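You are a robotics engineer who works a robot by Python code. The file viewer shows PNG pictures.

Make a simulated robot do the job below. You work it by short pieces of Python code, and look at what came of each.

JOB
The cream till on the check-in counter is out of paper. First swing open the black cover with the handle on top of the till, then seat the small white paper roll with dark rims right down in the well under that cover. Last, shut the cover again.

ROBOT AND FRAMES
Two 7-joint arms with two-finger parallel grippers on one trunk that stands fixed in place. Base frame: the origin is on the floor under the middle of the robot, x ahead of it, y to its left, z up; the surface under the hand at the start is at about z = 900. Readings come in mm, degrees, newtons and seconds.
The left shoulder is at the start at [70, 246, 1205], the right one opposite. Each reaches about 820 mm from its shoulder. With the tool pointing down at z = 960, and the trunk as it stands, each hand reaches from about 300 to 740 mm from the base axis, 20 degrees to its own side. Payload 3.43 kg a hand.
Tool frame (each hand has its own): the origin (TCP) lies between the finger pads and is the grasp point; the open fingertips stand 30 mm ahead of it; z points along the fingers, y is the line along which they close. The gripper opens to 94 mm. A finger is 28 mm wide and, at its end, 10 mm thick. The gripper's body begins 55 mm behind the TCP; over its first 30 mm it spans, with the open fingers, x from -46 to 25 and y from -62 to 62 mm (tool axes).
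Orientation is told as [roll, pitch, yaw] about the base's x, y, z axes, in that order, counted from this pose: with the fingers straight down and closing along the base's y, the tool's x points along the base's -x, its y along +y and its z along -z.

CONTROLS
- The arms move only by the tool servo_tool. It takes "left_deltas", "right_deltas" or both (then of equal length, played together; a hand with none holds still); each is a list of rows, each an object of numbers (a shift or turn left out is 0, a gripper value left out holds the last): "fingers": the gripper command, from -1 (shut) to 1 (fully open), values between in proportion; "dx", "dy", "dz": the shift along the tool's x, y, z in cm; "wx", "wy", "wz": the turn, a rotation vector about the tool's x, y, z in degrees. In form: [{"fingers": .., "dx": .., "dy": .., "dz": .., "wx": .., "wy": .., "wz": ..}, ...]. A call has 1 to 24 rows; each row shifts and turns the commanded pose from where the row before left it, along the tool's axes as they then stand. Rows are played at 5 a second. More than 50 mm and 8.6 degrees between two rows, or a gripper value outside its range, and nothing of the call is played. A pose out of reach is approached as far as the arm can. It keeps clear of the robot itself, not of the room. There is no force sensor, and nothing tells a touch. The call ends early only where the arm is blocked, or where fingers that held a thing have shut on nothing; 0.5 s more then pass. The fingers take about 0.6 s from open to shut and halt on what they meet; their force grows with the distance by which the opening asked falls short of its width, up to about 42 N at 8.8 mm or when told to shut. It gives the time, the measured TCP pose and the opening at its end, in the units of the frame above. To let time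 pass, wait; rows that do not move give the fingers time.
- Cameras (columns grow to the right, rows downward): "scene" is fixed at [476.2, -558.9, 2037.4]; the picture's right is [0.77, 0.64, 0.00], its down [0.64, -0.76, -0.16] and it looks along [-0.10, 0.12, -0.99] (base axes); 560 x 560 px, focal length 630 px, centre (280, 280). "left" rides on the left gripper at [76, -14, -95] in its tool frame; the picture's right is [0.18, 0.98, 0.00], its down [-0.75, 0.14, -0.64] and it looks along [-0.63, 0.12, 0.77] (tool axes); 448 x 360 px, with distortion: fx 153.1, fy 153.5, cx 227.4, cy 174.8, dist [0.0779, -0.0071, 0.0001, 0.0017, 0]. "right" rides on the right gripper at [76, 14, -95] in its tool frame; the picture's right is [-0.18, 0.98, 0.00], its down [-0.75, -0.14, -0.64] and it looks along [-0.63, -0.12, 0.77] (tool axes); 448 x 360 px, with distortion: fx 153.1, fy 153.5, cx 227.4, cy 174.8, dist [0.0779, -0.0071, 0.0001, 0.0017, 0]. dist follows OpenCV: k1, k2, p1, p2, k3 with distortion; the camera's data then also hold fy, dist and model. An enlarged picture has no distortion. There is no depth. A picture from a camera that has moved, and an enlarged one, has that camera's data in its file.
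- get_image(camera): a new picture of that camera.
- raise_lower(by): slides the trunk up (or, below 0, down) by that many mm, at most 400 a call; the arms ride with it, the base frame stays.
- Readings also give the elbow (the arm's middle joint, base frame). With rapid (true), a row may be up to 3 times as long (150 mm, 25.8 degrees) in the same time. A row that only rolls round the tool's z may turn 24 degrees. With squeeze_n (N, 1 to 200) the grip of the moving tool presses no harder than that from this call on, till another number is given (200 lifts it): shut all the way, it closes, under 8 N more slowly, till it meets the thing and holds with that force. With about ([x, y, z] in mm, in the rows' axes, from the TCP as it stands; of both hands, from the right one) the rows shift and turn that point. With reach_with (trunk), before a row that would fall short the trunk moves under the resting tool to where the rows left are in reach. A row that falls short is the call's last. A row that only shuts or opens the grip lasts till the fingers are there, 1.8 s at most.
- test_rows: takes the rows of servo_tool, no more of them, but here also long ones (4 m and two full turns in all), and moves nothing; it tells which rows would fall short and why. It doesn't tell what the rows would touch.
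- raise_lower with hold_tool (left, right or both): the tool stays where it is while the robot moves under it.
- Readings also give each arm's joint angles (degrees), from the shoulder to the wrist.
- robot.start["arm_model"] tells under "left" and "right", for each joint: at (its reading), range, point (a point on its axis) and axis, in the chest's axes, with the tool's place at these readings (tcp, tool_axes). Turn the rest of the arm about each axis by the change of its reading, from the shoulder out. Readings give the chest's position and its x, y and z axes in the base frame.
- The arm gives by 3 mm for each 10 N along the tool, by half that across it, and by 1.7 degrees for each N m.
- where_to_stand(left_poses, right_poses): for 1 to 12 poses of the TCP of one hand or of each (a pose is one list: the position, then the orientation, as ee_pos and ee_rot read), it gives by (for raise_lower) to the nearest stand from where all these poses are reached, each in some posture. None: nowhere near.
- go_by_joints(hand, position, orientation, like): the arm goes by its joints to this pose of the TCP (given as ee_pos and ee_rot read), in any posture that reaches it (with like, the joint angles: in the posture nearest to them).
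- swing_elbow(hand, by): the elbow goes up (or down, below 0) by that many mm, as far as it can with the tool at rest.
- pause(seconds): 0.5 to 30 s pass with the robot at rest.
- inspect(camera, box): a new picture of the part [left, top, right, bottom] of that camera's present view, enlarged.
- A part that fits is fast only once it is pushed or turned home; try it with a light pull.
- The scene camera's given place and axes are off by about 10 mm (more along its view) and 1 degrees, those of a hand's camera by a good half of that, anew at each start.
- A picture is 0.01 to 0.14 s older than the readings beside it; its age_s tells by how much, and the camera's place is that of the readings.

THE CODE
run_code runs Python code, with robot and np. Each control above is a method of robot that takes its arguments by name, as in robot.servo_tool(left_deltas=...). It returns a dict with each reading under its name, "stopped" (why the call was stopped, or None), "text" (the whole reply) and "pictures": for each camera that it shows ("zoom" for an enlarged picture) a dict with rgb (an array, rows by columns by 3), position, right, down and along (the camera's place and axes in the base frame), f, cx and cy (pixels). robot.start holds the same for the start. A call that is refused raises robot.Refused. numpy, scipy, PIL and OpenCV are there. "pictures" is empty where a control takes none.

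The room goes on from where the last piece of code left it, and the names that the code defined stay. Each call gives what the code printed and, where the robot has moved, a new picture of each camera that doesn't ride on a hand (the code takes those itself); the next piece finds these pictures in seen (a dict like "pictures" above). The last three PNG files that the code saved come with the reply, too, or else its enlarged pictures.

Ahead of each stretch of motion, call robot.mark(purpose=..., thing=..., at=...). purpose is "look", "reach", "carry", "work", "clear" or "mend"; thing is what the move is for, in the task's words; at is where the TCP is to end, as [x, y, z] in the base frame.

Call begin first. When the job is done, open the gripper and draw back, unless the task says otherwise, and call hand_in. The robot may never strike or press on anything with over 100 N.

Request:
begin()

```text
The code runs in /workdir/runs/start0.
time_s: 0.0
left_ee_pos: [493.2, -22.2, 1367.6]
left_ee_rot: [-0.1, 0.1, 0.0]
left_finger_gap: 94.0
left_joint angles: [145.3, -13.6, 42.6, 35.4, 39.8, -141.0, 92.1]
left_elbow: [245.6, 159.0, 1421.8]
right_ee_pos: [391.9, -437.0, 1260.1]
right_ee_rot: [0.0, -0.1, 0.1]
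right_finger_gap: 94.1
right_joint angles: [168.6, -11.7, -42.9, 100.2, 45.3, -95.3, -16.0]
right_elbow: [148.8, -207.9, 1480.7]
trunk travel left (down, up): [-785.0, 55.0]
chest position: [-0.2, -1.6, 1204.4]
chest axes: [[1.0, 0.0, -0.0001], [0.0, 1.0, 0.0001], [0.0001, -0.0001, 1.0]]
at 0 s; pictures: scene
```

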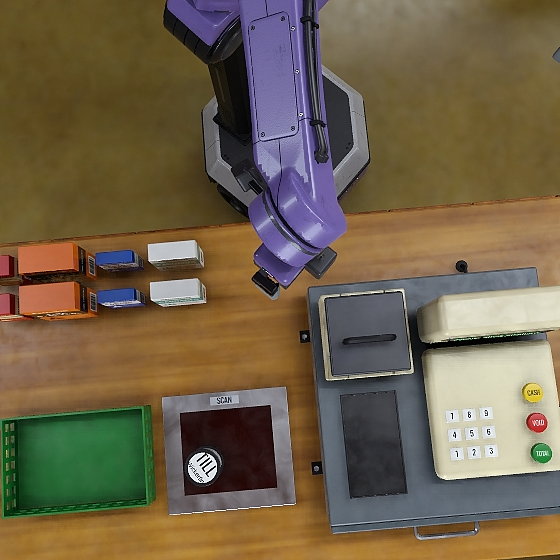

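```python
from PIL import Image
import json
def save(p,name,scale=1):
    im=Image.fromarray(np.asarray(p['rgb']).astype(np.uint8))
    if scale!=1: im=im.resize((int(im.width*scale),int(im.height*scale)),Image.LANCZOS)
    im.save(name)
print(robot.start.keys())
print(robot.start['arm_model'])
for k,v in robot.start['pictures']['scene'].items():
    if k!='rgb': print(k,v)
z1=robot.inspect(camera='scene',box=[300,260,440,400])
print(z1['text'])
z2=robot.inspect(camera='scene',box=[155,415,255,515])
l=robot.get_image(camera='left'); r=robot.get_image(camera='right')
save(z1['pictures']['zoom'],'z1.png');save(z2['pictures']['zoom'],'z2.png')
a=np.concatenate([l['pictures']['left']['rgb'],r['pictures']['right']['rgb']],1)
save({'rgb':a},'lr.png',2)
for k,v in z1['pictures']['zoom'].items():
    print(k,v if k!='rgb' else v.shape)
for k,v in l['pictures']['left'].items():
    print(k,v if k!='rgb' else v.shape)
```

```text
dict_keys(['stopped', 'text', 'time_s', 'left_ee_pos', 'left_ee_rot', 'left_finger_gap', 'left_joint angles', 'left_elbow', 'right_ee_pos', 'right_ee_rot', 'right_finger_gap', 'right_joint angles', 'right_elbow', 'trunk travel left (down, up)', 'chest position', 'chest axes', 'pictures', 'arm_model'])
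{'left': {'at': [145.3, -13.61, 42.61, 35.37, 39.77, -141.04, 92.1], 'range': [[-66.0, 170.0], [-23.0, 147.0], [-147.0, 147.0], [2.0, 144.0], [-164.0, 164.0], [-164.0, 164.0], [-172.0, 172.0]], 'point': [[69.9, 177.2, 0.1], [69.9, 246.4, 0.0], [117.9, 226.0, 69.5], [245.3, 158.8, 215.1], [322.5, 109.4, 277.8], [492.8, -20.8, 353.7], [492.9, -20.8, 298.7]], 'axis': [[0.0, -1.0, 0.0001], [-0.8222, 0.0001, 0.5692], [-0.5532, 0.2352, -0.7992], [0.6552, 0.7153, -0.243], [-0.7489, 0.5727, -0.3334], [-0.8657, 0.0322, 0.4996], [-0.0007, 0.0001, 1.0]], 'slides': [False, False, False, False, False, False, False], 'tcp': [493.0, -20.9, 163.7], 'tool_axes': [[-1.0, 0.0004, -0.0007], [0.0004, 1.0, -0.0001], [0.0007, -0.0001, -1.0]]}, 'right': {'at': [168.57, -11.66, -42.93, 100.17, 45.3, -95.3, -16.03], 'range': [[-66.0, 170.0], [-23.0, 147.0], [-147.0, 147.0], [2.0, 144.0], [-164.0, 164.0], [-164.0, 164.0], [-172.0, 172.0]], 'point': [[69.9, -176.9, 0.1], [69.9, -246.1, 0.1], [86.7, -228.6, 83.5], [148.1, -207.4, 277.8], [232.5, -279.1, 286.5], [391.5, -436.5, 245.7], [391.6, -436.5, 190.7]], 'axis': [[0.0, -1.0, 0.0001], [0.9802, 0.0, -0.1981], [0.194, 0.2022, 0.9599], [0.6383, 0.7171, -0.28], [0.699, -0.6922, -0.1795], [-0.2377, -0.833, -0.4997], [0.0011, -0.0009, -1.0]], 'slides': [False, False, False, False, False, False, False], 'tcp': [391.7, -436.7, 55.7], 'tool_axes': [[-1.0, -0.001, -0.0011], [-0.001, 1.0, -0.0009], [0.0011, -0.0009, -1.0]]}}
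position [ 476.2 -558.9 2037.4]
right [0.7654 0.6436 0.    ]
down [ 0.6357 -0.756  -0.1563]
along [-0.1006  0.1196 -0.9877]
f 630.0
cx 280.0
cy 280.0
age_s 0.022
4.00 times; it has an f, cx and cy of its own
position [ 476.2 -558.9 2037.4]
right [0.7654 0.6436 0.    ]
down [ 0.6357 -0.756  -0.1563]
along [-0.1006  0.1196 -0.9877]
f 2520.1
cx -80.0
cy 80.0
age_s 0.022
rgb (560, 560, 3)
position [ 417.5  -34.9 1461.3]
right [-1.846e-01  9.828e-01 -1.000e-04]
down [0.7539 0.1418 0.6416]
along [ 0.6306  0.1184 -0.7671]
f 153.1
cx 227.4
cy 174.8
fy 153.5
dist [ 0.0779 -0.0071  0.0001  0.0017  0.    ]
model radial
age_s 0.029
rgb (360, 448, 3)
at 0 s; pictures: z1.png, z2.png, lr.png
```

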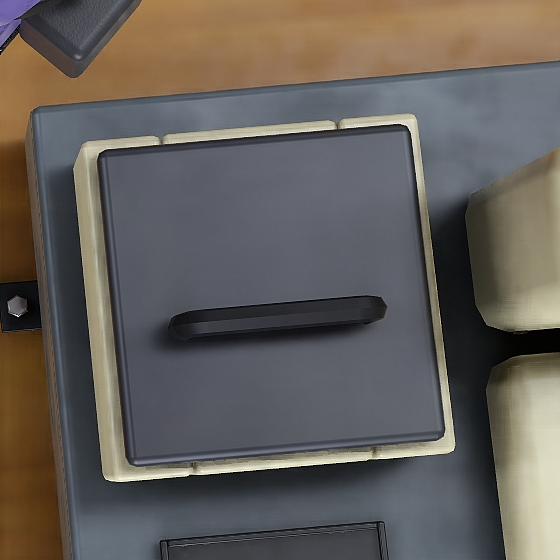

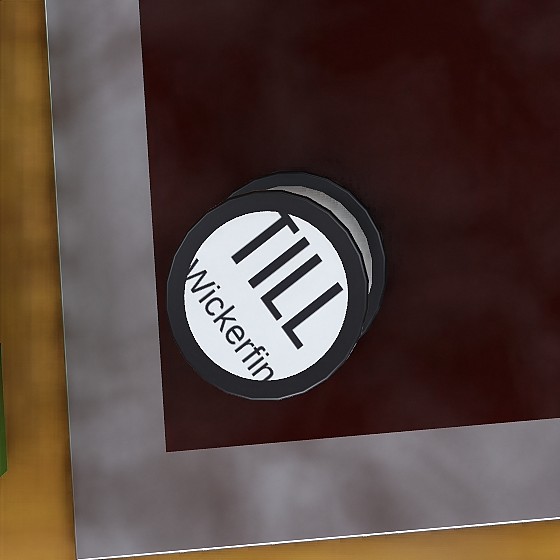

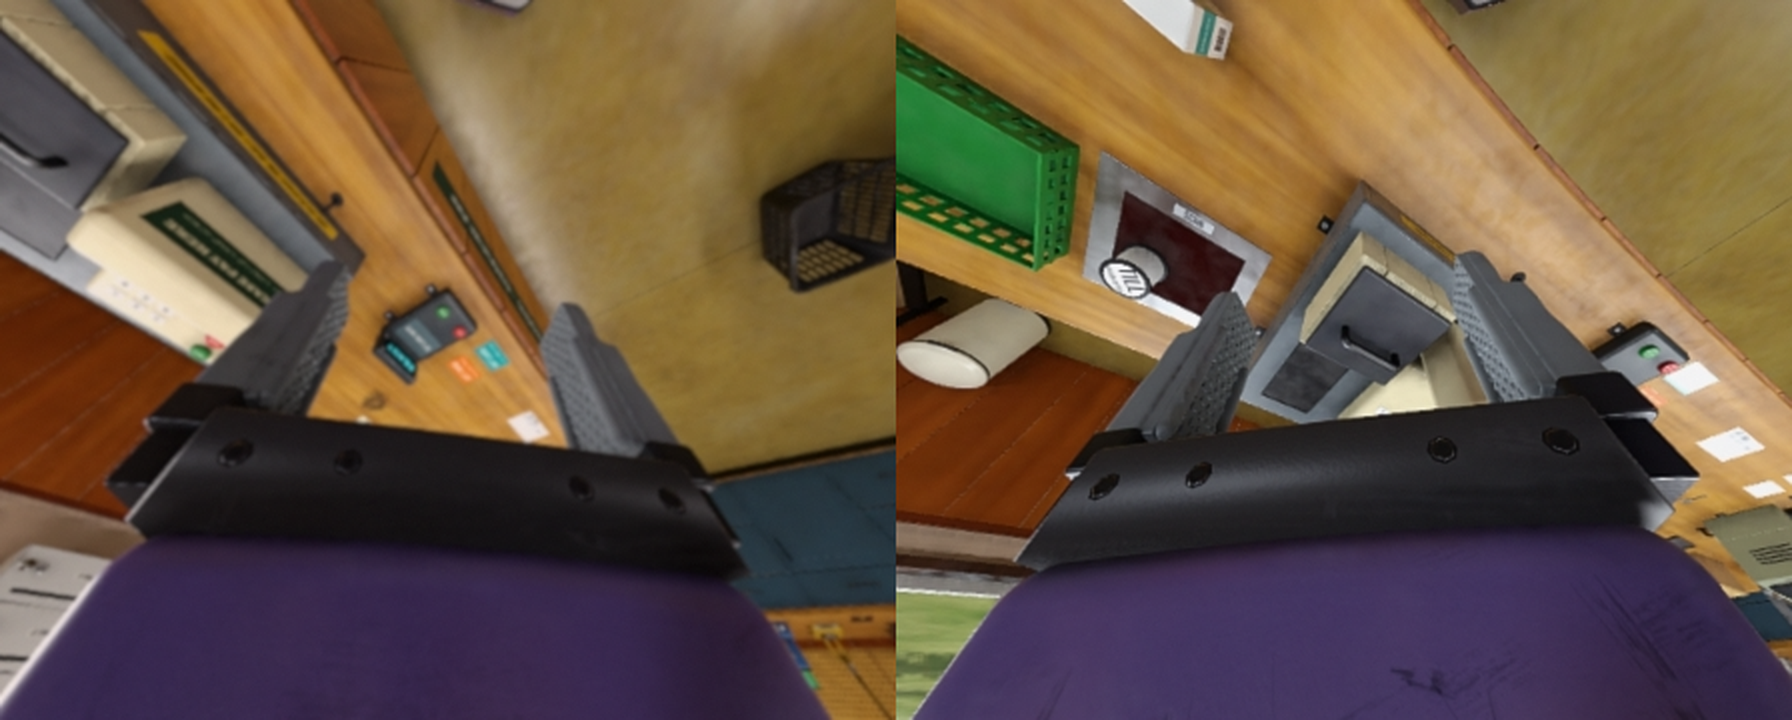

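```python
S1=z1['pictures']['zoom'];S2=z2['pictures']['zoom']
R1=robot.inspect(camera='right',box=[185,100,295,210])['pictures']['zoom']
R2=robot.inspect(camera='right',box=[85,70,195,180])['pictures']['zoom']
L1=robot.inspect(camera='left',box=[0,0,130,130])['pictures']['zoom']
save(R1,'a.png',2);save(R2,'b.png',2);save(L1,'c.png',2)
for P in (R1,R2,L1,S2):
    print({k:(v if k!='rgb' else v.shape) for k,v in P.items()})
```

```text
{'position': array([ 315.6, -422.6, 1354.4]), 'right': array([ 1.829e-01,  9.831e-01, -3.000e-04]), 'down': array([ 0.7537, -0.1399,  0.6422]), 'along': array([ 0.6313, -0.1176, -0.7666]), 'f': 507.0, 'cx': 183.7, 'cy': 242.6, 'age_s': 0.031, 'rgb': (358, 448, 3)}
{'position': array([ 315.6, -422.6, 1354.4]), 'right': array([ 1.829e-01,  9.831e-01, -3.000e-04]), 'down': array([ 0.7537, -0.1399,  0.6422]), 'along': array([ 0.6313, -0.1176, -0.7666]), 'f': 516.5, 'cx': 505.3, 'cy': 340.8, 'age_s': 0.031, 'rgb': (358, 448, 3)}
{'position': array([ 417.5,  -34.9, 1461.3]), 'right': array([-1.846e-01,  9.828e-01, -1.000e-04]), 'down': array([0.7539, 0.1418, 0.6416]), 'along': array([ 0.6306,  0.1184, -0.7671]), 'f': 460.1, 'cx': 641.5, 'cy': 478.9, 'age_s': 0.029, 'rgb': (358, 448, 3)}
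{'position': array([ 476.2, -558.9, 2037.4]), 'right': array([0.7654, 0.6436, 0.    ]), 'down': array([ 0.6357, -0.756 , -0.1563]), 'along': array([-0.1006,  0.1196, -0.9877]), 'f': 3528.1, 'cx': 700.0, 'cy': -756.0, 'age_s': 0.022, 'rgb': (560, 560, 3)}
at 0 s; pictures: a.png, b.png, c.png
```

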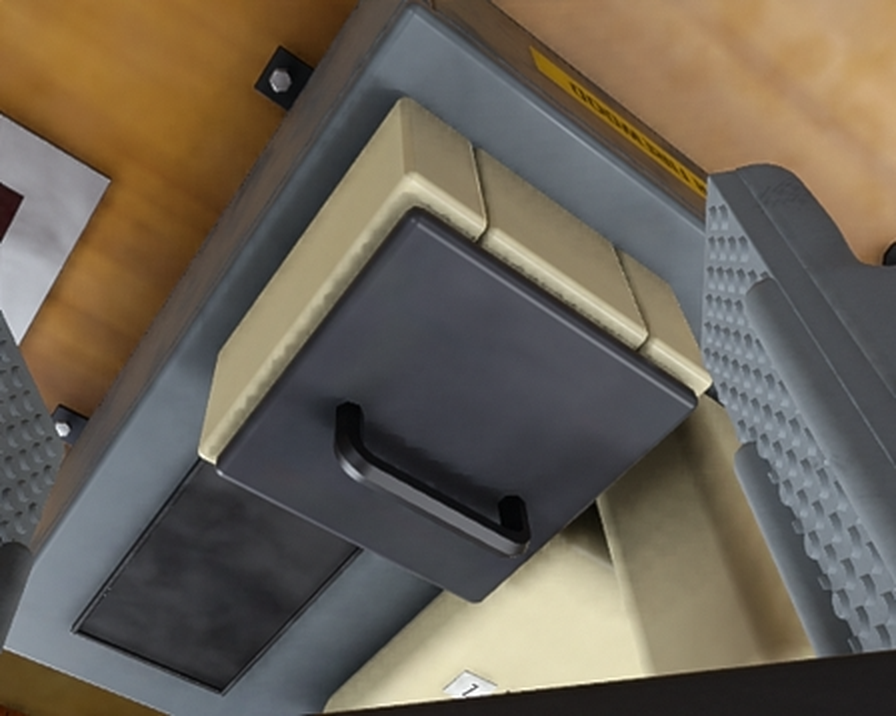

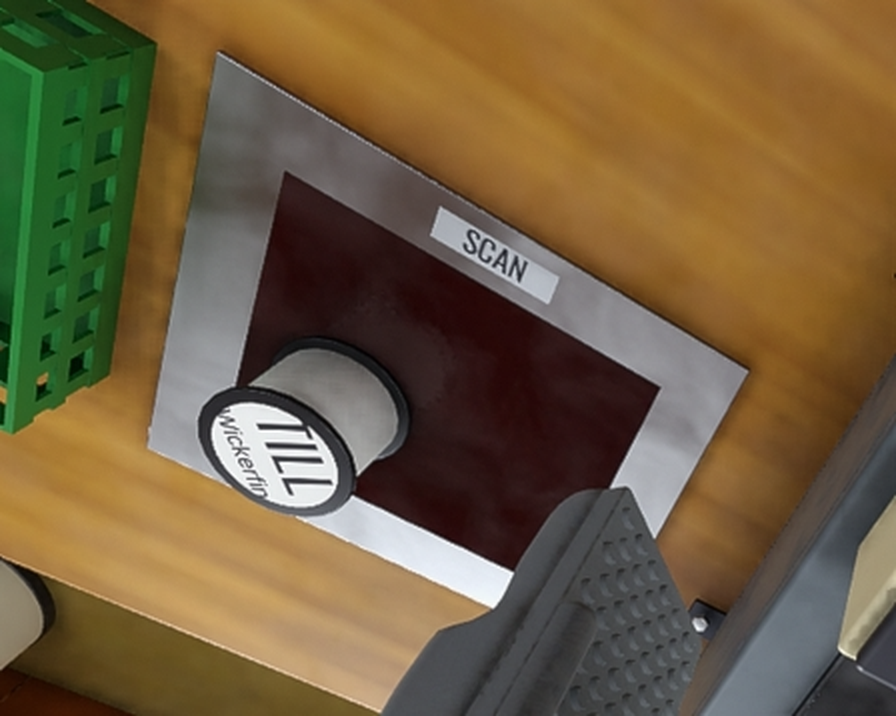

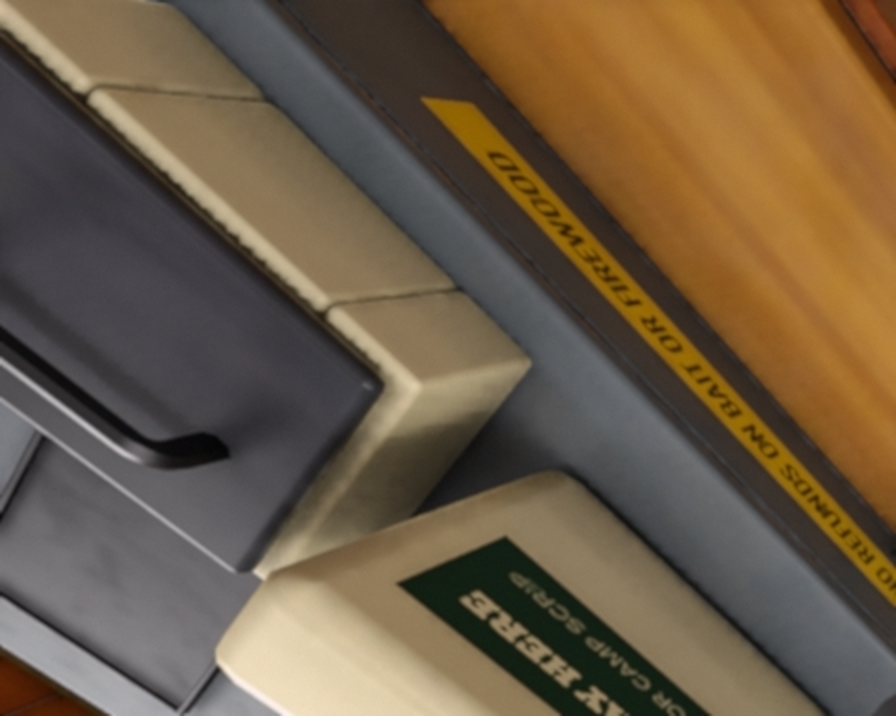

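```python
np.set_printoptions(precision=1,suppress=True,linewidth=160)
def ray(P,u,v,s=1):
    if s!=1: u=(u)/s; v=(v)/s
    x=(u-P['cx'])/P['f']; y=(v-P['cy'])/P.get('fy',P['f'])
    if 'dist' in P:
        import cv2
        K=np.array([[P['f'],0,P['cx']],[0,P['fy'],P['cy']],[0,0,1.]])
        x,y=cv2.undistortPoints(np.array([[[u,v]]],float),K,np.array(P['dist'],float))[0,0]
    d=np.array(P['along'])+x*np.array(P['right'])+y*np.array(P['down'])
    return np.array(P['position'],float),d/np.linalg.norm(d)
def tri(*rs):
    A=np.zeros((3,3));b=np.zeros(3)
    for o,d in rs:
        M=np.eye(3)-np.outer(d,d);A+=M;b+=M@o
    p=np.linalg.solve(A,b)
    return p,np.array([np.linalg.norm(np.cross(p-o,d)) for o,d in rs])
def atz(r,z):
    o,d=r;return o+d*(z-o[2])/d[2]
def proj(P,p,s=1):
    q=np.array(p,float)-P['position']
    z=q@np.array(P['along'])
    return np.array([P['cx']+P['f']*(q@np.array(P['right']))/z,P['cy']+P.get('fy',P['f'])*(q@np.array(P['down']))/z]).T*s
S0=robot.start['pictures']['scene']
pts={'NL':[(S1,99,152,1),(R1,413,208,2)],'NR':[(S1,410,125,1),(R1,699,402,2),(L1,383,384,2)],
'FR':[(S1,445,439,1),(R1,474,603,2),(L1,245,573,2)],'FL':[(S1,127,466,1),(R1,216,470,2)],
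'bolt1':[(S1,17,306,1),(R1,280,79,2)],
'seam1':[(S1,161,138,1),(R1,487,228,2),(L1,93,90,2)],'seam2':[(S1,337,122,1),(R1,649,337,2),(L1,329,307,2)],
'hfootR':[(R1,512,505,2),(L1,215,447,2)],
'htopL':[(S1,195,323,1),(R1,352,470,2)],'htopR':[(S1,362,309,1),(R1,512,546,2),(L1,140,452,2)],
'baseNL':[(S1,33,108,1),(R1,415,4,2)],
'scanNL':[(S0,162.5,397,1),(R2,219,51,2)],'scanNR':[(S0,287,387,1),(R2,749,371,2)],'scanFL':[(S2,76,558,1),(R2,148,447,2)],
'rolltop':[(S2,268,295,1),(R2,277,452,2)]}
for k,v in pts.items():
    print(k,*tri(*[ray(*a) for a in v]))
```

```text
NL [ 446.6 -426.4 1076. ] [7.1 7.1]
NR [ 531.9 -342.1 1075.2] [7.9 6.9 1.8]
FR [ 615.5 -427.5 1074.7] [8.2 7.5 2.2]
FL [ 529.7 -510.6 1078.5] [6.2 6.2]
bolt1 [ 455.9 -479.4  911.6] [7.9 7.9]
seam1 [ 462.2 -405.4 1065.5] [7.1 7.2 1. ]
seam2 [ 510.5 -357.  1066.3] [7.5 6.9 1.3]
hfootR [ 565.  -415.1 1073.9] [0.5 0.5]
htopL [ 514.6 -457.4 1108.3] [7.2 7.2]
htopR [ 560.1 -412.1 1103.3] [6.  5.8 0.2]
baseNL [ 411.5 -418.3 1001.2] [6.6 6.6]
scanNL [ 332.8 -715.4  919.4] [5.8 5.8]
scanNR [ 487.9 -567.   908.8] [8.6 8.6]
scanFL [ 470.7 -858.8  911.9] [7. 7.]
rolltop [ 464.5 -753.6  966.1] [7.5 7.5]
at 0 s; pictures: none, as the robot has not moved
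```

```python
R3=robot.inspect(camera='right',box=[200,145,270,201])['pictures']['zoom']
R4=robot.inspect(camera='right',box=[220,110,290,166])['pictures']['zoom']
S3=robot.inspect(camera='scene',box=[220,170,360,310])['pictures']['zoom']
save(R3,'a.png',2);save(R4,'b.png',2);save(S3,'c.png',1.6)
```

```text
at 0 s; pictures: a.png, b.png, c.png
```

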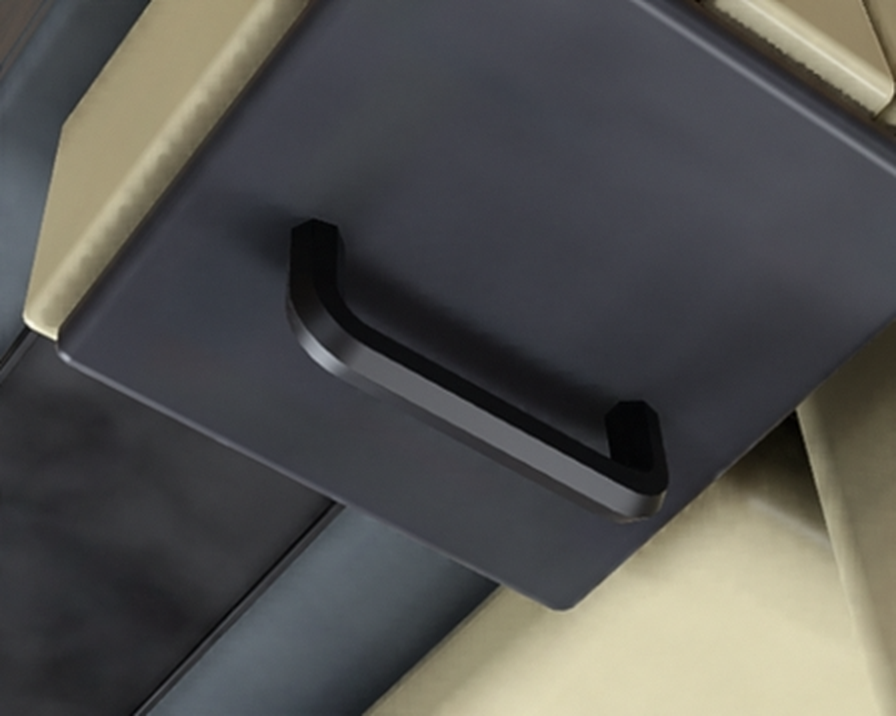

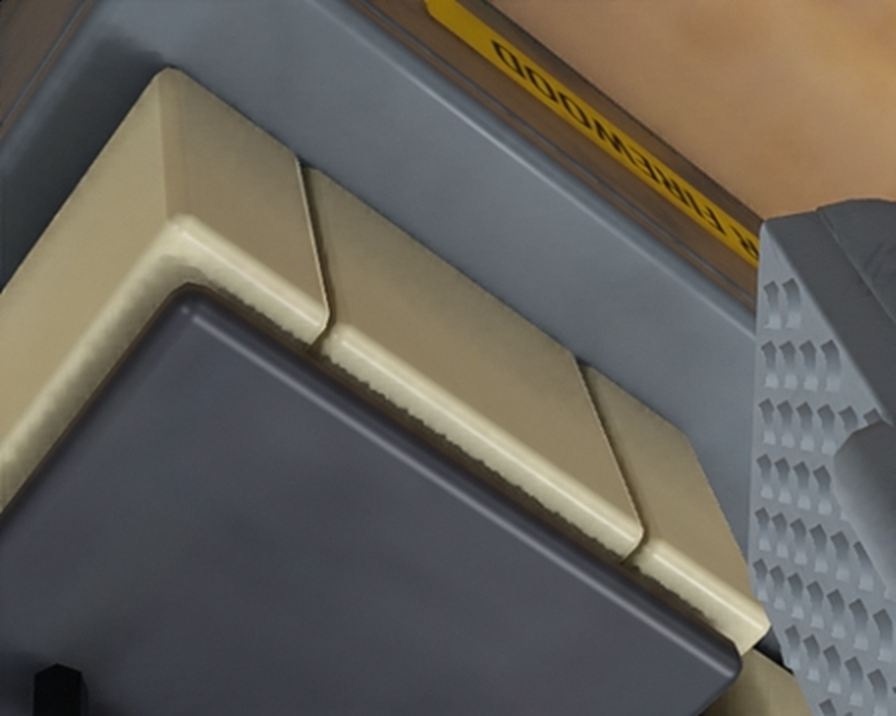

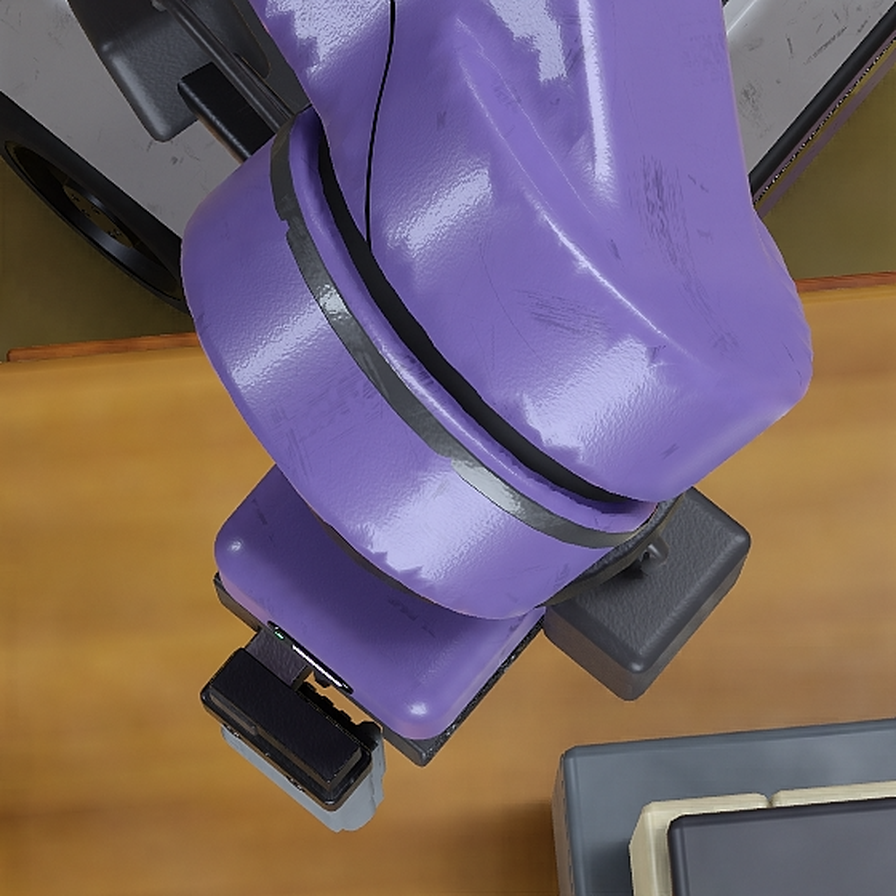

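```python
from scipy.spatial.transform import Rotation as Rot, Slerp
from scipy.optimize import least_squares
R0=np.diag([-1.,1,-1])
def rpy2R(e): return Rot.from_euler('xyz',e,degrees=True).as_matrix()@R0
def R2rpy(R): return Rot.from_matrix(R@R0).as_euler('xyz',degrees=True)
def rv(v): return Rot.from_rotvec(np.radians(v)).as_matrix()
for P in (S0,S1,S2,S3): P['cam']='scene'
for P in (R1,R2,R3,R4): P['cam']='right'
L1['cam']='left'
CAL={c:np.zeros(6) for c in ('scene','left','right')}
def cor(P,cal=None):
    c=(cal or CAL)[P['cam']]
    M=np.array([P['right'],P['down'],P['along']],float).T
    Q=dict(P);Q['position']=np.array(P['position'])+M@c[:3]
    M2=M@rv(c[3:]);Q['right'],Q['down'],Q['along']=M2.T
    return Q
def BA(pts,levels=(),zpri=(),verbose=True):
    names=list(pts);X0=[tri(*[ray(cor(a[0]),*a[1:]) for a in pts[k]])[0] for k in names]
    sig={'scene':np.array([7,7,14,.7,.7,.7]),'left':np.array([4,4,4,.45,.45,.45]),'right':np.array([4,4,4,.45,.45,.45])}
    cams=list(sig)
    def f(x):
        cal={c:x[6*i:6*i+6] for i,c in enumerate(cams)}
        X=dict(zip(names,x[18:].reshape(-1,3)));r=[]
        for k in names:
            for P,u,v,s in pts[k]:
                Q=cor(P,cal);d=np.linalg.norm(X[k]-Q['position'])
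                o,dd=ray(Q,u,v,s)
                r+=list(np.cross(X[k]-o,dd)/(0.4+d*0.0004))
        for c in cams: r+=list(cal[c]/sig[c])
        for g in levels:
            z=np.array([X[k][2] for k in g]);r+=list((z-z.mean())/0.7)
        for k,z,s in zpri: r.append((X[k][2]-z)/s)
        return np.array(r)
    s=least_squares(f,np.r_[np.concatenate([CAL[c] for c in cams]),np.ravel(X0)],loss='soft_l1',f_scale=2)
    for i,c in enumerate(cams): CAL[c]=s.x[6*i:6*i+6]
    X=dict(zip(names,s.x[18:].reshape(-1,3)))
    if verbose:
        for c in cams: print(c,np.round(CAL[c],2).tolist())
        for k in names:
            print(k,X[k],'uvz',uvz(X[k]),'res',np.array([np.linalg.norm(np.cross(X[k]-o,d)) for o,d in [ray(cor(a[0]),*a[1:]) for a in pts[k]]]))
    return X
TH=45.
U=np.array([np.cos(np.radians(TH)),np.sin(np.radians(TH)),0]);V=np.array([U[1],-U[0],0]);Z=np.array([0,0,1.])
def uvz(p): return np.array([p@U,p@V,p[2]])
def W(u,v,z): return u*U+v*V+z*Z
pts['glassNL']=[(S0,181.3,412.5,1),(R2,285,171,2)]
pts['glassNR']=[(S0,271,405,1),(R2,661,387,2)]
pts['bolt2']=[(S0,316.5,468,1),(R2,699,623,2),(R1,63,428,2)]
pts['ylab']=[(R1,530,46,2),(L1,420,97,2)]
pts['seam1b']=[(R1,475,147,2),(L1,267,99,2)]
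pts['seam2b']=[(R1,617,249,2),(L1,458,289,2)]
levels=[['NL','NR','FR','FL'],['seam1','seam2'],['scanNL','scanNR','scanFL','glassNL','glassNR'],['seam1b','seam2b']]
X=BA(pts,levels,[('scanNL',902,4)])
state=dict(robot.start)
def pose(h='right'): return np.array(state[h+'_ee_pos'],float),rpy2R(state[h+'_ee_rot'])
def rows_from(p,R,path):
    rows=[]
    for q in path:
        p2,R2_=q[0],q[1]
        d=R.T@(p2-p)/10;w=np.degrees(Rot.from_matrix(R.T@R2_).as_rotvec())
        r=dict(dx=d[0],dy=d[1],dz=d[2],wx=w[0],wy=w[1],wz=w[2])
        if len(q)>2 and q[2] is not None: r['fingers']=q[2]
        rows.append({k:float(v) for k,v in r.items()});p,R=p2,R2_
    return rows
```

```text
scene [1.3, 2.3, 12.37, -0.24, -0.68, 0.23]
left [0.27, 1.38, -4.53, 0.18, -0.29, 0.12]
right [0.34, -1.79, 3.58, -0.2, 0.19, -0.09]
NL [ 444.2 -431.9 1076.1] uvz [   8.7  619.5 1076.1] res [0.4 0.2]
NR [ 528.  -348.7 1076.1] uvz [ 126.8  620.  1076.1] res [0.6 0.7 0.9]
FR [ 610.7 -433.  1076.3] uvz [ 125.7  738.  1076.3] res [0.7 0.5 0.7]
FL [ 527.5 -514.8 1076.2] uvz [   9.   737.  1076.2] res [1.3 0.5]
bolt1 [ 454.3 -485.1  907. ] uvz [-21.8 664.3 907. ] res [0.3 0.1]
seam1 [ 458.8 -411.2 1066.9] uvz [  33.6  615.2 1066.9] res [0.2 0.2 0.1]
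seam2 [ 506.8 -363.5 1067.1] uvz [ 101.3  615.4 1067.1] res [0.4 0.5 0.7]
hfootR [ 558.8 -414.4 1081. ] uvz [ 102.1  688.1 1081. ] res [0.2 0.3]
htopL [ 511.6 -462.3 1107.4] uvz [  34.8  688.6 1107.4] res [0.5 0.2]
htopR [ 555.8 -417.3 1104.9] uvz [  97.9  688.  1104.9] res [1.5 0.8 0.9]
baseNL [ 409.8 -423.9 1001. ] uvz [  -9.9  589.5 1001. ] res [1.  0.4]
scanNL [ 331.1 -725.9  902.8] uvz [-279.2  747.4  902.8] res [0.6 0.3]
scanNR [ 486.5 -573.   902.8] uvz [-61.1 749.1 902.8] res [0.8 0.4]
scanFL [ 470.4 -867.1  902.8] uvz [-280.5  945.8  902.8] res [0.7 0.4]
rolltop [ 464.  -761.3  956.9] uvz [-210.2  866.5  956.9] res [0.6 0.3]
glassNL [ 373.2 -726.2  903.2] uvz [-249.6  777.4  903.2] res [1.2 0.6]
glassNR [ 485.9 -614.8  903.1] uvz [-91.2 778.3 903.1] res [0.4 0.2]
bolt2 [ 613.8 -645.2  907.7] uvz [-22.2 890.2 907.7] res [0.2 0.3 0.4]
ylab [ 447.  -384.1  958. ] uvz [ 44.5 587.7 958. ] res [3.3 2.3]
seam1b [ 458.  -409.6 1004.1] uvz [  34.2  613.5 1004.1] res [1.  1.2]
seam2b [ 506.6 -361.9 1004.1] uvz [ 102.3  614.1 1004.1] res [0.7 0.8]
at 0 s; pictures: none, as the robot has not moved
```

```python
def Rt(tilt,yaw=45.): return rv(-U*tilt)@rpy2R([0,0,yaw])
HINGE=np.array([620.,1071.]);BAR=np.array([688.5,1101.]);UC=67.5
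def barpos(th,hinge=None,bar=None):
    h=HINGE if hinge is None else hinge; b=BAR if bar is None else bar
    d=b-h;c,s=np.cos(np.radians(th)),np.sin(np.radians(th))
    return W(UC,h[0]+d[0]*c-d[1]*s,h[1]+d[0]*s+d[1]*c)
def hpose(th,tilt,ahead=15.):
    R=Rt(tilt);return barpos(th)-R[:,2]*ahead,R
p,R=pose()
for t0,t1 in ((0,105),(10,80),(20,70)):
    path=[hpose(0,t0,80),hpose(0,t0)]+[hpose(th,t0+(t1-t0)*th/105) for th in np.linspace(7,105,15)]
    r=robot.test_rows(right_deltas=rows_from(p,R,path));print(t0,t1,r['text'])
print(r.keys())
```

```text
0 105 right hand would fall short: row 10, 11, 12, 13, 14, 15, 16, 17 (row 10: the arm would meet the robot's body; short by 10.0 mm and 7.0 degrees; another posture of the arm reaches the last pose; with reach_with the robot looks for a place from which the rows are in reach)
10 80 right hand would fall short: row 8, 11, 12, 13, 14, 15, 16, 17 (row 8: the arm would meet the robot's body; short by 8.0 mm and 4.0 degrees; the last pose is in reach with the trunk moved by 50.0 mm; with reach_with the robot looks for a place from which the rows are in reach)
20 70 right hand would fall short: row 7, 11, 12, 13, 14, 15, 16, 17 (row 7: the arm would meet the robot's body; short by 6.0 mm and 2.0 degrees; the last pose is in reach with the trunk moved by -50.0 mm; with reach_with the robot looks for a place from which the rows are in reach)
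dict_keys(['stopped', 'text', 'right hand would fall short', 'pictures'])
at 0 s; pictures: scene
```

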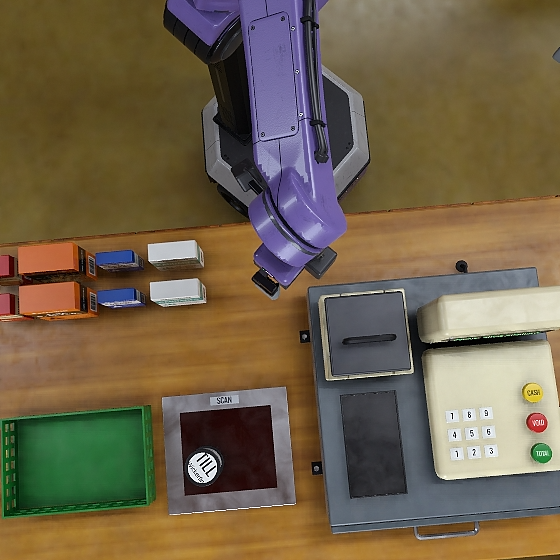

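```python
AM=robot.start['arm_model']
def fk(q,h='right',chest=None):
    m=AM[h];T=np.eye(4);pts_=[]
    for i in range(7):
        a=np.array(m['axis'][i]);a=a/np.linalg.norm(a);pt=np.array(m['point'][i])
        pts_.append(T[:3,:3]@pt+T[:3,3])
        Ri=rv(a*(q[i]-m['at'][i]));Ti=np.eye(4);Ti[:3,:3]=Ri;Ti[:3,3]=pt-Ri@pt;T=T@Ti
    c=np.array(state['chest position'] if chest is None else chest)
    return T[:3,:3]@np.array(m['tcp'])+T[:3,3]+c,T[:3,:3]@np.array(m['tool_axes']).T,np.array(pts_)+c
print(fk(state['right_joint angles']))
def Rtl(tilt,lean): return Rt(tilt)@rv([0,-lean,0])
print(uvz(Rtl(0,30)[:,2]*100))
def hpose(th,tilt,lean=0,ahead=15.):
    R=Rtl(tilt,lean);return barpos(th)-R[:,2]*ahead,R
for t0,t1,lean in ((0,50,0),(0,60,0),(0,105,30),(0,80,30),(0,65,30),(0,105,45),(0,80,45),(0,65,45),(0,105,60),(0,65,15)):
    path=[hpose(0,t0,lean,80),hpose(0,t0,lean)]+[hpose(th,t0+(t1-t0)*th/105,lean) for th in np.linspace(7,105,15)]
    r=robot.test_rows(right_deltas=rows_from(p,R,path));print(t0,t1,lean,r['text'])
```

```text
(array([ 391.5, -438. , 1260.2]), array([[-1., -0.,  0.],
       [-0.,  1., -0.],
       [-0., -0., -1.]]), array([[  69.7, -178.5, 1204.5],
       [  69.7, -247.7, 1204.5],
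       [  86.5, -230.1, 1287.9],
       [ 147.8, -208.8, 1482.2],
       [ 232.2, -280.4, 1490.9],
       [ 391.3, -437.8, 1450.2],
       [ 391.4, -437.8, 1395.2]]))
[ 50.   -0.  -86.6]
0 50 0 right hand would fall short: row 11, 12, 13, 14, 15, 16, 17 (row 11: the arm would meet the robot's body; short by 6.0 mm and 2.0 degrees; another posture of the arm reaches the last pose; with reach_with the robot looks for a place from which the rows are in reach)
0 60 0 right hand would fall short: row 10, 12, 13, 14, 15, 16, 17 (row 10: the arm would meet the robot's body; short by 5.0 mm and 2.0 degrees; another posture of the arm reaches the last pose; with reach_with the robot looks for a place from which the rows are in reach)
0 105 30 right hand would fall short: row 10, 11, 12, 13, 14, 15, 16, 17 (row 10: the arm would meet the robot's body; short by 9.0 mm and 6.0 degrees; the last pose is in reach with the trunk moved by 50.0 mm; with reach_with the robot looks for a place from which the rows are in reach)
0 80 30 right hand would fall short: row 12, 13, 14, 15, 16, 17 (row 12: the arm would meet the robot's body; short by 8.0 mm and 4.0 degrees; the last pose is in reach with the trunk moved by -250.0 mm; with reach_with the robot looks for a place from which the rows are in reach)
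0 65 30 right hand would fall short: row 13, 14, 15, 16, 17 (row 13: the arm would meet the robot's body; short by 5.0 mm and 2.0 degrees; the last pose is in reach with the trunk moved by -150.0 mm; with reach_with the robot looks for a place from which the rows are in reach)
0 105 45 right hand would fall short: row 11, 12, 13, 14, 15, 16, 17 (row 11: the arm would meet the robot's body; short by 8.0 mm and 6.0 degrees; the last pose is in reach with the trunk moved by 50.0 mm; with reach_with the robot looks for a place from which the rows are in reach)
0 80 45 right hand would fall short: row 13, 14, 15, 16, 17 (row 13: the arm would meet the robot's body; short by 8.0 mm and 4.0 degrees; the last pose is in reach with the trunk moved by -200.0 mm; with reach_with the robot looks for a place from which the rows are in reach)
0 65 45 right hand would fall short: row 15, 16, 17 (row 15: the arm would meet the robot's body; short by 9.0 mm and 4.0 degrees; the last pose is in reach with the trunk moved by -150.0 mm; with reach_with the robot looks for a place from which the rows are in reach)
0 105 60 right hand would fall short: row 12, 13, 14, 15, 16, 17 (row 12: joint 5, 7 at its end (1 is at the shoulder); short by 5.0 mm and 3.0 degrees; another posture of the arm reaches the last pose; with reach_with the robot looks for a place from which the rows are in reach)
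0 65 15 right hand would fall short: row 11, 12, 13, 14, 15, 16, 17 (row 11: the arm would meet the robot's body; short by 4.0 mm and 2.0 degrees; the last pose is in reach with the trunk moved by -150.0 mm; with reach_with the robot looks for a place from which the rows are in reach)
at 0 s; pictures: scene
```

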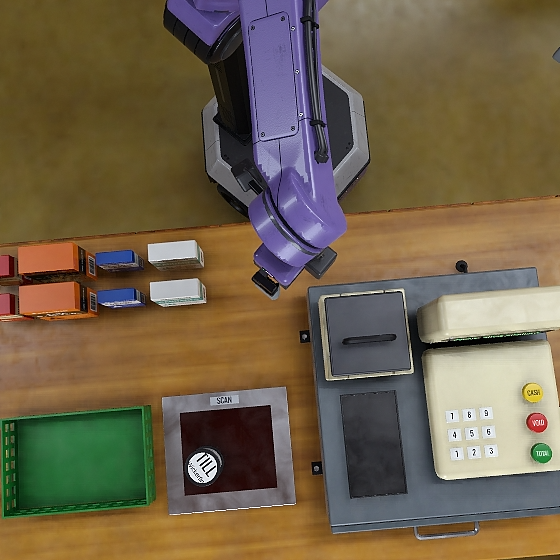

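```python
def swivel(J):
    s,e,w=J[1],J[3],J[5];a=(w-s)/np.linalg.norm(w-s)
    up=Z-a*(a@Z);up/=np.linalg.norm(up);out=np.cross(a,up)
    return np.degrees(np.arctan2((e-s)@out,(e-s)@up))
def ik(p,R,sw,q0,h='right',chest=None):
    def f(q):
        p1,R1_,J=fk(q,h,chest)
        return np.r_[p1-p,3*np.degrees(Rot.from_matrix(R1_@R.T).as_rotvec()),0.3*(swivel(J)-sw)]
    s=least_squares(f,q0);return s.x,np.linalg.norm(s.fun[:6])
q0=np.array(state['right_joint angles']);print(swivel(fk(q0)[2]))
for t0,t1,lean in ((0,105,0),(10,80,0),(0,105,25)):
  for sw in (30,50,70,90):
    q=q0.copy();print('--',t0,t1,lean,sw)
    for th in np.linspace(0,105,8):
        pp,RR=hpose(th,t0+(t1-t0)*th/105,lean)
        q,e=ik(pp,RR,sw,q)
        if th in (0,45,75,105): print(th,q,round(e,1),fk(q)[2][3])
```

```text
-19.5681001797191
-- 0 105 0 30
0.0 [150.7  33.    1.8  81.3  -8.2 -81.7 -25. ] 0.0 [ 214.7 -404.5 1402.3]
45.0 [174.4  29.2   0.5 123.9 -77.4 -58.   26.5] 0.0 [ 123.6 -388.7 1453.4]
75.0 [ 165.9   29.2    7.3  140.7 -104.3  -93.6   77.5] 0.0 [ 160.4 -385.6 1444.3]
105.0 [ 136.8   22.4   11.9  139.1  -59.5 -180.   159.1] 0.2 [ 275.5 -352.5 1381.7]
-- 0 105 0 50
0.0 [147.5  46.6  18.4  81.3 -23.1 -91.9 -11.5] 0.0 [ 203.9 -451.7 1363. ]
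45.0 [172.4  47.7   9.2 123.9 -80.9 -77.9  30.4] 0.0 [ 124.8 -458.7 1397.3]
75.0 [ 161.3   48.5   13.9  140.7 -105.2 -110.    72.2] 0.0 [ 160.2 -459.9 1381.9]
105.0 [ 137.    24.    12.2  139.3  -60.9 -180.   157.5] 1.8 [ 273.  -359.8 1380. ]
-- 0 105 0 70
0.0 [ 136.1   58.6   42.    81.3  -33.8 -105.8    0.9] 0.0 [ 201.9 -484.6 1310. ]
45.0 [162.5  65.5  25.  123.9 -83.  -98.   33. ] 0.0 [ 134.7 -506.1 1321.7]
75.0 [ 147.8   66.9   29.1  140.7 -108.1 -124.7   65.7] 0.0 [ 159.1 -508.5 1298. ]
105.0 [  89.8   70.2   61.9  139.2 -119.4 -180.   102.3] 1.4 [ 192.4 -511.3 1190.2]
-- 0 105 0 90
0.0 [ 110.1   65.5   79.5   81.3  -40.4 -122.9   13.1] 0.0 [ 209.  -499.2 1249.8]
45.0 [ 114.5   78.1   78.5  123.9  -84.2 -118.3   35.2] 0.0 [ 152.2 -525.1 1235.7]
75.0 [  88.7   78.4   89.9  140.7 -114.6 -135.6   56.1] 0.0 [ 157.1 -525.3 1202.5]
105.0 [  72.5   71.7   79.6  139.1 -141.5 -162.9   80.3] 0.0 [ 181.  -513.6 1163.9]
-- 10 80 0 30
0.0 [156.6  32.2   0.   91.1 -21.7 -69.3 -21.4] 0.0 [ 194.1 -401.9 1417.7]
45.0 [174.5  29.    0.1 120.8 -68.6 -56.9  17.9] 0.0 [ 123.6 -388.1 1453.7]
75.0 [174.7  29.3   5.3 137.1 -94.1 -73.8  55.3] 0.0 [ 122.5 -387.2 1454.4]
105.0 [ 158.4   27.1   12.5  145.3  -98.6 -110.    93.5] 0.0 [ 192.7 -373.9 1436.2]
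-- 10 80 0 50
0.0 [154.1  47.2  14.8  91.1 -36.4 -82.   -7.5] 0.0 [ 183.8 -455.1 1373.9]
45.0 [172.5  47.3   9.3 120.8 -74.1 -76.6  24.4] 0.0 [ 124.6 -457.3 1398.9]
75.0 [170.9  48.6  12.2 137.1 -93.9 -93.1  53.9] 0.0 [ 129.3 -460.8 1393.6]
105.0 [ 151.6   46.2   19.2  145.3  -99.5 -127.6   89.8] 0.0 [ 192.8 -450.  1373.7]
-- 10 80 0 70
0.0 [142.8  60.9  37.1  91.1 -46.4 -97.9   4. ] 0.0 [ 183.  -492.  1314.9]
45.0 [162.7  64.9  25.6 120.8 -77.  -96.9  29. ] 0.0 [ 135.2 -504.4 1325.1]
75.0 [ 158.5   67.    27.4  137.1  -94.2 -112.2   52.5] 0.0 [ 140.1 -509.  1311.7]
105.0 [ 135.9   64.    34.8  145.3 -102.6 -143.    84.2] 0.0 [ 185.9 -500.7 1289.6]
-- 10 80 0 90
0.0 [ 112.1   69.3   78.2   91.1  -52.4 -116.3   14.4] 0.0 [ 191.9 -508.3 1247.7]
45.0 [ 117.7   77.3   76.6  120.8  -78.3 -118.    33.2] 0.0 [ 154.1 -523.9 1241.1]
75.0 [ 100.    78.8   88.6  137.1  -95.2 -130.7   50.6] 0.0 [ 153.7 -526.  1218.6]
105.0 [  85.4   75.    85.2  145.3 -111.5 -152.2   73. ] 0.0 [ 172.7 -519.7 1193.9]
-- 0 105 25 30
0.0 [161.4  37.1 -12.1  90.3   9.4 -61.3 -53. ] 0.0 [ 169.6 -427.6 1410.4]
45.0 [ 186.3   28.8  -18.6  130.5 -107.1  -17.3   22.7] 0.0 [  70.4 -395.5 1455.3]
75.0 [ 181.6   30.9  -17.3  148.3 -154.   -64.7   80. ] 0.0 [  91.  -404.2 1449. ]
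105.0 [ 148.8   37.1   -9.3  147.6 -145.3 -134.9  106.5] 0.0 [ 212.7 -426.3 1384.5]
-- 0 105 25 50
0.0 [163.7  52.1  -0.5  90.3 -12.9 -66.5 -36. ] 0.0 [ 148.  -476.4 1366.6]
45.0 [193.7  47.  -17.2 130.5 -99.2 -35.9  12.8] 0.0 [  52.  -465.4 1396.9]
75.0 [ 190.2   49.8  -21.2  148.3 -150.2  -68.4   60.1] 0.0 [  65.2 -475.8 1385.3]
105.0 [ 154.    56.7  -11.1  147.6 -165.5 -123.6   82.2] 0.0 [ 163.3 -492.9 1330.3]
-- 0 105 25 70
0.0 [159.6  67.   16.2  90.3 -29.9 -77.3 -21.1] 0.0 [ 138.3 -511.1 1307.7]
45.0 [204.7  65.1 -20.4 130.5 -97.4 -54.7   8.8] 0.0 [  47.9 -514.7 1318.3]
75.0 [ 208.3   67.6  -35.   148.3 -147.6  -72.8   41.4] 0.0 [  46.2 -521.9 1299.4]
105.0 [ 168.3   75.9  -22.5  147.6 -183.8 -108.8   59.3] 0.0 [ 108.5 -531.3 1257.2]
-- 0 105 25 90
0.0 [126.9  79.3  61.   90.3 -41.7 -91.8  -8.7] 0.0 [ 141.8 -527.4 1240.7]
45.0 [245.1  81.3 -53.7 130.5 -97.1 -73.3   6.1] 0.0 [  58.8 -537.6 1228.9]
75.0 [ 271.1   77.6  -93.9  148.4 -146.3  -77.5   23.5] 0.0 [  36.3 -536.9 1201.8]
105.0 [ 290.4   81.5 -141.6  147.6 -198.8  -92.5   38.7] 0.0 [  54.8 -536.8 1174.1]
at 0 s; pictures: none, as the robot has not moved
```

```python
pp,RR=hpose(0,0,0,100)
qg,e=ik(pp,RR,72,np.array([136,58,42,81,-33,-105,1.]));print(pp,R2rpy(RR),qg,e)
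for t in np.linspace(0,1,6):
    a,b,J=fk(q0+(qg-q0)*t);print(a,R2rpy(b),J[3])
def upd(r):
    for k,v in r.items():
        if k not in('pictures',): state[k]=v
    return r
def show(h='right'):
    p,R=pose(h);print('t',state['time_s'],'pos',p,'uvz',uvz(p),'rot',state[h+'_ee_rot'],'gap',state[h+'_finger_gap'],'q',state[h+'_joint angles'],'chest',state['chest position'],'stopped',state['stopped'])
def snap(cam='right',box=None):
    r=robot.inspect(camera=cam,box=box) if box else robot.get_image(camera=cam)
    P=r['pictures']['zoom' if box else cam];P['cam']=cam;return P
ok=min(fk(q0+(qg-q0)*t)[0][2] for t in np.linspace(0,1,11))>1180
if ok:
    robot.mark(purpose='reach',thing='handle of the black cover',at=[float(x) for x in hpose(0,0)[0]])
    r=upd(robot.go_by_joints(hand='right',position=[float(x) for x in pp],orientation=[0,0,45],like=[float(x) for x in qg]))
    print(r['text']);show()
    R5=snap();save(R5,'a.png',2)
```

```text
[ 534.6 -439.1 1201. ] [ 0.  0. 45.] [ 140.4   54.    45.5   73.5  -23.  -120.2    5.9] 1.620697583362267e-10
[ 391.5 -438.  1260.2] [-0.1 -0.1  0.1] [ 147.8 -208.8 1482.2]
[ 420.3 -406.4 1198.5] [ 5.8 14.  17.7] [ 180.  -267.7 1473.1]
[ 449.3 -378.4 1164.9] [11.1 18.1 35. ] [ 204.3 -324.5 1450.9]
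[ 482.6 -364.8 1158. ] [11.6 14.9 46.6] [ 217.9 -378.  1418.5]
[ 515.5 -380.4 1173.7] [ 6.8  8.1 49.9] [ 218.6 -426.9 1379. ]
[ 534.6 -439.1 1201. ] [-0.  0. 45.] [ 204.8 -469.7 1335.5]
at 0 s; pictures: none, as the robot has not moved
```

```python
pp,RR=hpose(0,0,0,135)
qg,e=ik(pp,RR,68,qg);print(pp,qg,e)
zs=[fk(q0+(qg-q0)*t)[0] for t in np.linspace(0,1,11)];print(np.array([uvz(a) for a in zs]))
if min(a[2] for a in zs)>1178:
    robot.mark(purpose='reach',thing='handle of the black cover',at=[float(x) for x in hpose(0,0)[0]])
    r=upd(robot.go_by_joints(hand='right',position=[float(x) for x in pp],orientation=[0,0,45],like=[float(x) for x in qg]))
    print(r['text']);show()
    R5=snap();save(R5,'a.png',2)
    R6=snap('right',[165,75,315,195]);save(R6,'b.png',2)
```

```text
[ 534.6 -439.1 1236. ] [ 144.3   49.4   41.3   68.6  -16.4 -123.4    5.1] 3.926139008347055e-13
[[ -32.9  586.5 1260.2]
 [ -10.5  587.2 1232.4]
 [  11.2  587.4 1211. ]
 [  32.2  588.3 1195.9]
 [  51.9  591.2 1187. ]
 [  69.6  596.9 1184.3]
 [  83.7  606.4 1187.2]
 [  92.6  620.2 1195.3]
 [  94.2  638.8 1207.2]
 [  86.5  661.8 1221.5]
 [  67.5  688.5 1236. ]]
time_s: 2.7
left_ee_pos: [493.5, -22.2, 1367.4]
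left_ee_rot: [-0.1, 0.1, 0.0]
left_finger_gap: 94.0
left_joint angles: [145.3, -13.6, 42.6, 35.3, 39.8, -141.0, 92.1]
left_elbow: [246.2, 157.8, 1418.6]
right_ee_pos: [535.1, -439.2, 1236.0]
right_ee_rot: [0.0, 0.1, 45.3]
right_finger_gap: 94.1
right_joint angles: [146.1, 47.8, 37.1, 68.4, -15.0, -121.3, 2.3]
right_elbow: [201.8, -449.1, 1365.1]
trunk travel left (down, up): [-785.0, 55.0]
chest position: [0.0, -1.4, 1204.6]
chest axes: [[1.0, -0.0001, -0.0002], [0.0001, 1.0, 0.0], [0.0002, 0.0, 1.0]]
t 2.7 pos [ 535.1 -439.2 1236. ] uvz [  67.8  688.9 1236. ] rot [0.0, 0.1, 45.3] gap 94.1 q [146.1, 47.8, 37.1, 68.4, -15.0, -121.3, 2.3] chest [0.0, -1.4, 1204.6] stopped None
at 3 s; pictures: scene, a.png, b.png
```

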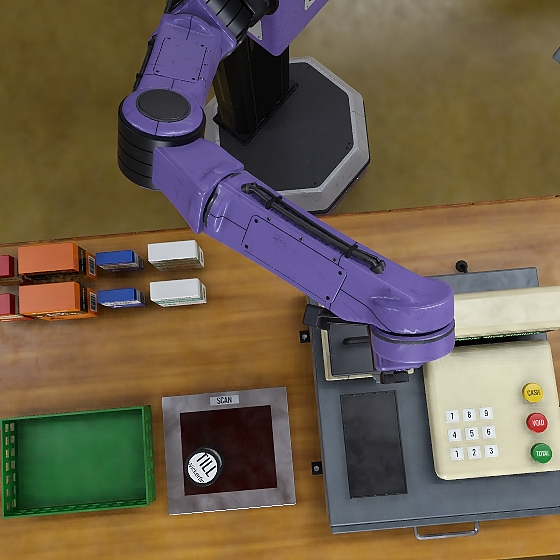

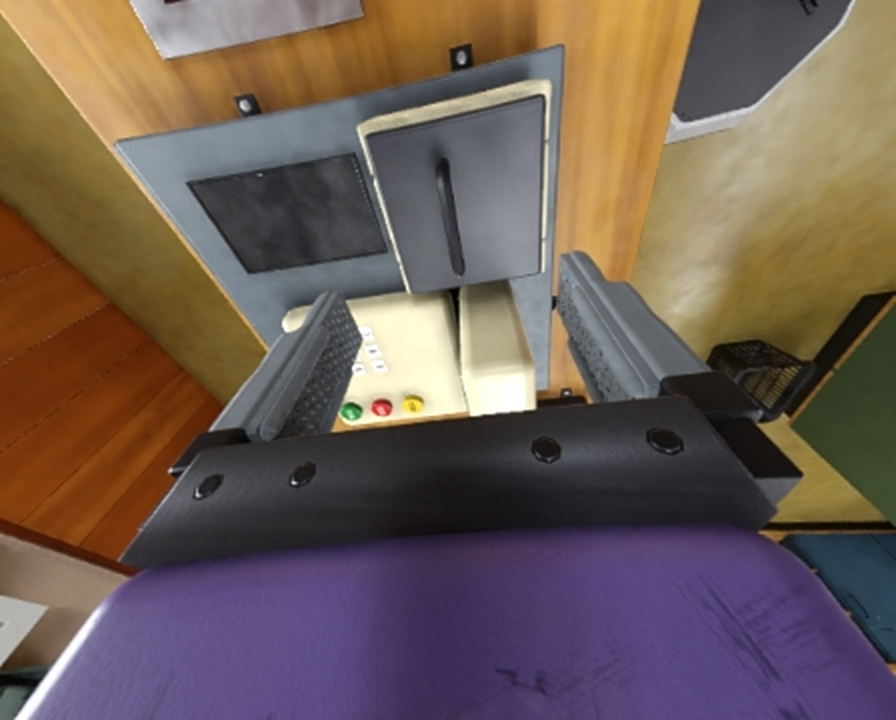

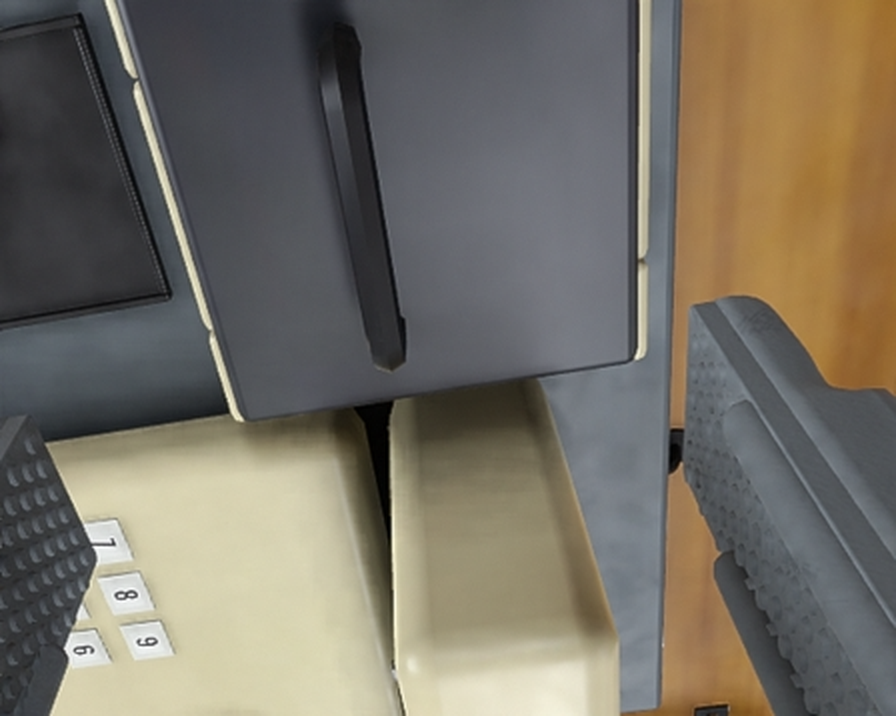

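```python
R7=snap('right',[150,15,310,155]);save(R7,'a.png',2)
R8=snap('right',[50,0,210,128]);save(R8,'b.png',2)
for k in X: print(k,proj(cor(R7),X[k],2),proj(cor(R8),X[k],2))
p,R=pose()
for t0,t1,lean in ((0,60,0),(0,70,0),(0,80,0),(0,105,0)):
    path=[hpose(0,t0,lean,80),hpose(0,t0,lean)]+[hpose(th,t0+(t1-t0)*th/105,lean) for th in np.linspace(7,105,15)]
    r=robot.test_rows(right_deltas=rows_from(p,R,path));print(t0,t1,lean,r['text'])
```

```text
NL [675.4 147. ] [1257.1  236.4]
NR [672.4 611.6] [1253.8  745.8]
FR [314.9 666.4] [861.9 805.9]
FL [193.5 255.3] [728.8 355.1]
bolt1 [451.8  57.5] [1011.9  138.3]
seam1 [684.  263.9] [1266.5  364.6]
seam2 [681.3 521. ] [1263.6  646.5]
hfootR [450.4 581.9] [1010.4  713.2]
htopL [402.2 359.5] [957.6 469.4]
htopR [449.4 603.7] [1009.3  737.1]
baseNL [725.1  32.8] [1311.7  111.1]
scanNL [ -197.6 -1626.9] [  299.9 -1708.5]
scanNR [197.4 -32.5] [733.   39.6]
scanFL [-1028.1 -1221.6] [ -610.6 -1264.2]
rolltop [-644.6 -921.9] [-190.1 -935.5]
glassNL [ -234.6 -1212.6] [  259.4 -1254.4]
glassNR [  82.7 -135.8] [607.2 -73.7]
bolt2 [-108.5  190.6] [397.6 284.3]
ylab [692.7 242.9] [1276.1  341.6]
seam1b [644.3 238.4] [1223.1  336.6]
seam2b [646.2 460. ] [1225.1  579.6]
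0 60 0 every row is in reach
0 70 0 right hand would fall short: row 17 (row 17: joint 4 at its end (1 is at the shoulder); short by 5.0 mm and 2.0 degrees; the last pose is in reach with the trunk moved by -50.0 mm; with reach_with the robot looks for a place from which the rows are in reach)
0 80 0 right hand would fall short: row 17 (row 17: joint 4 at its end (1 is at the shoulder); short by 11.0 mm and 5.0 degrees; the last pose is in reach with the trunk moved by 50.0 mm; with reach_with the robot looks for a place from which the rows are in reach)
0 105 0 every row is in reach
at 3 s; pictures: scene, a.png, b.png
```

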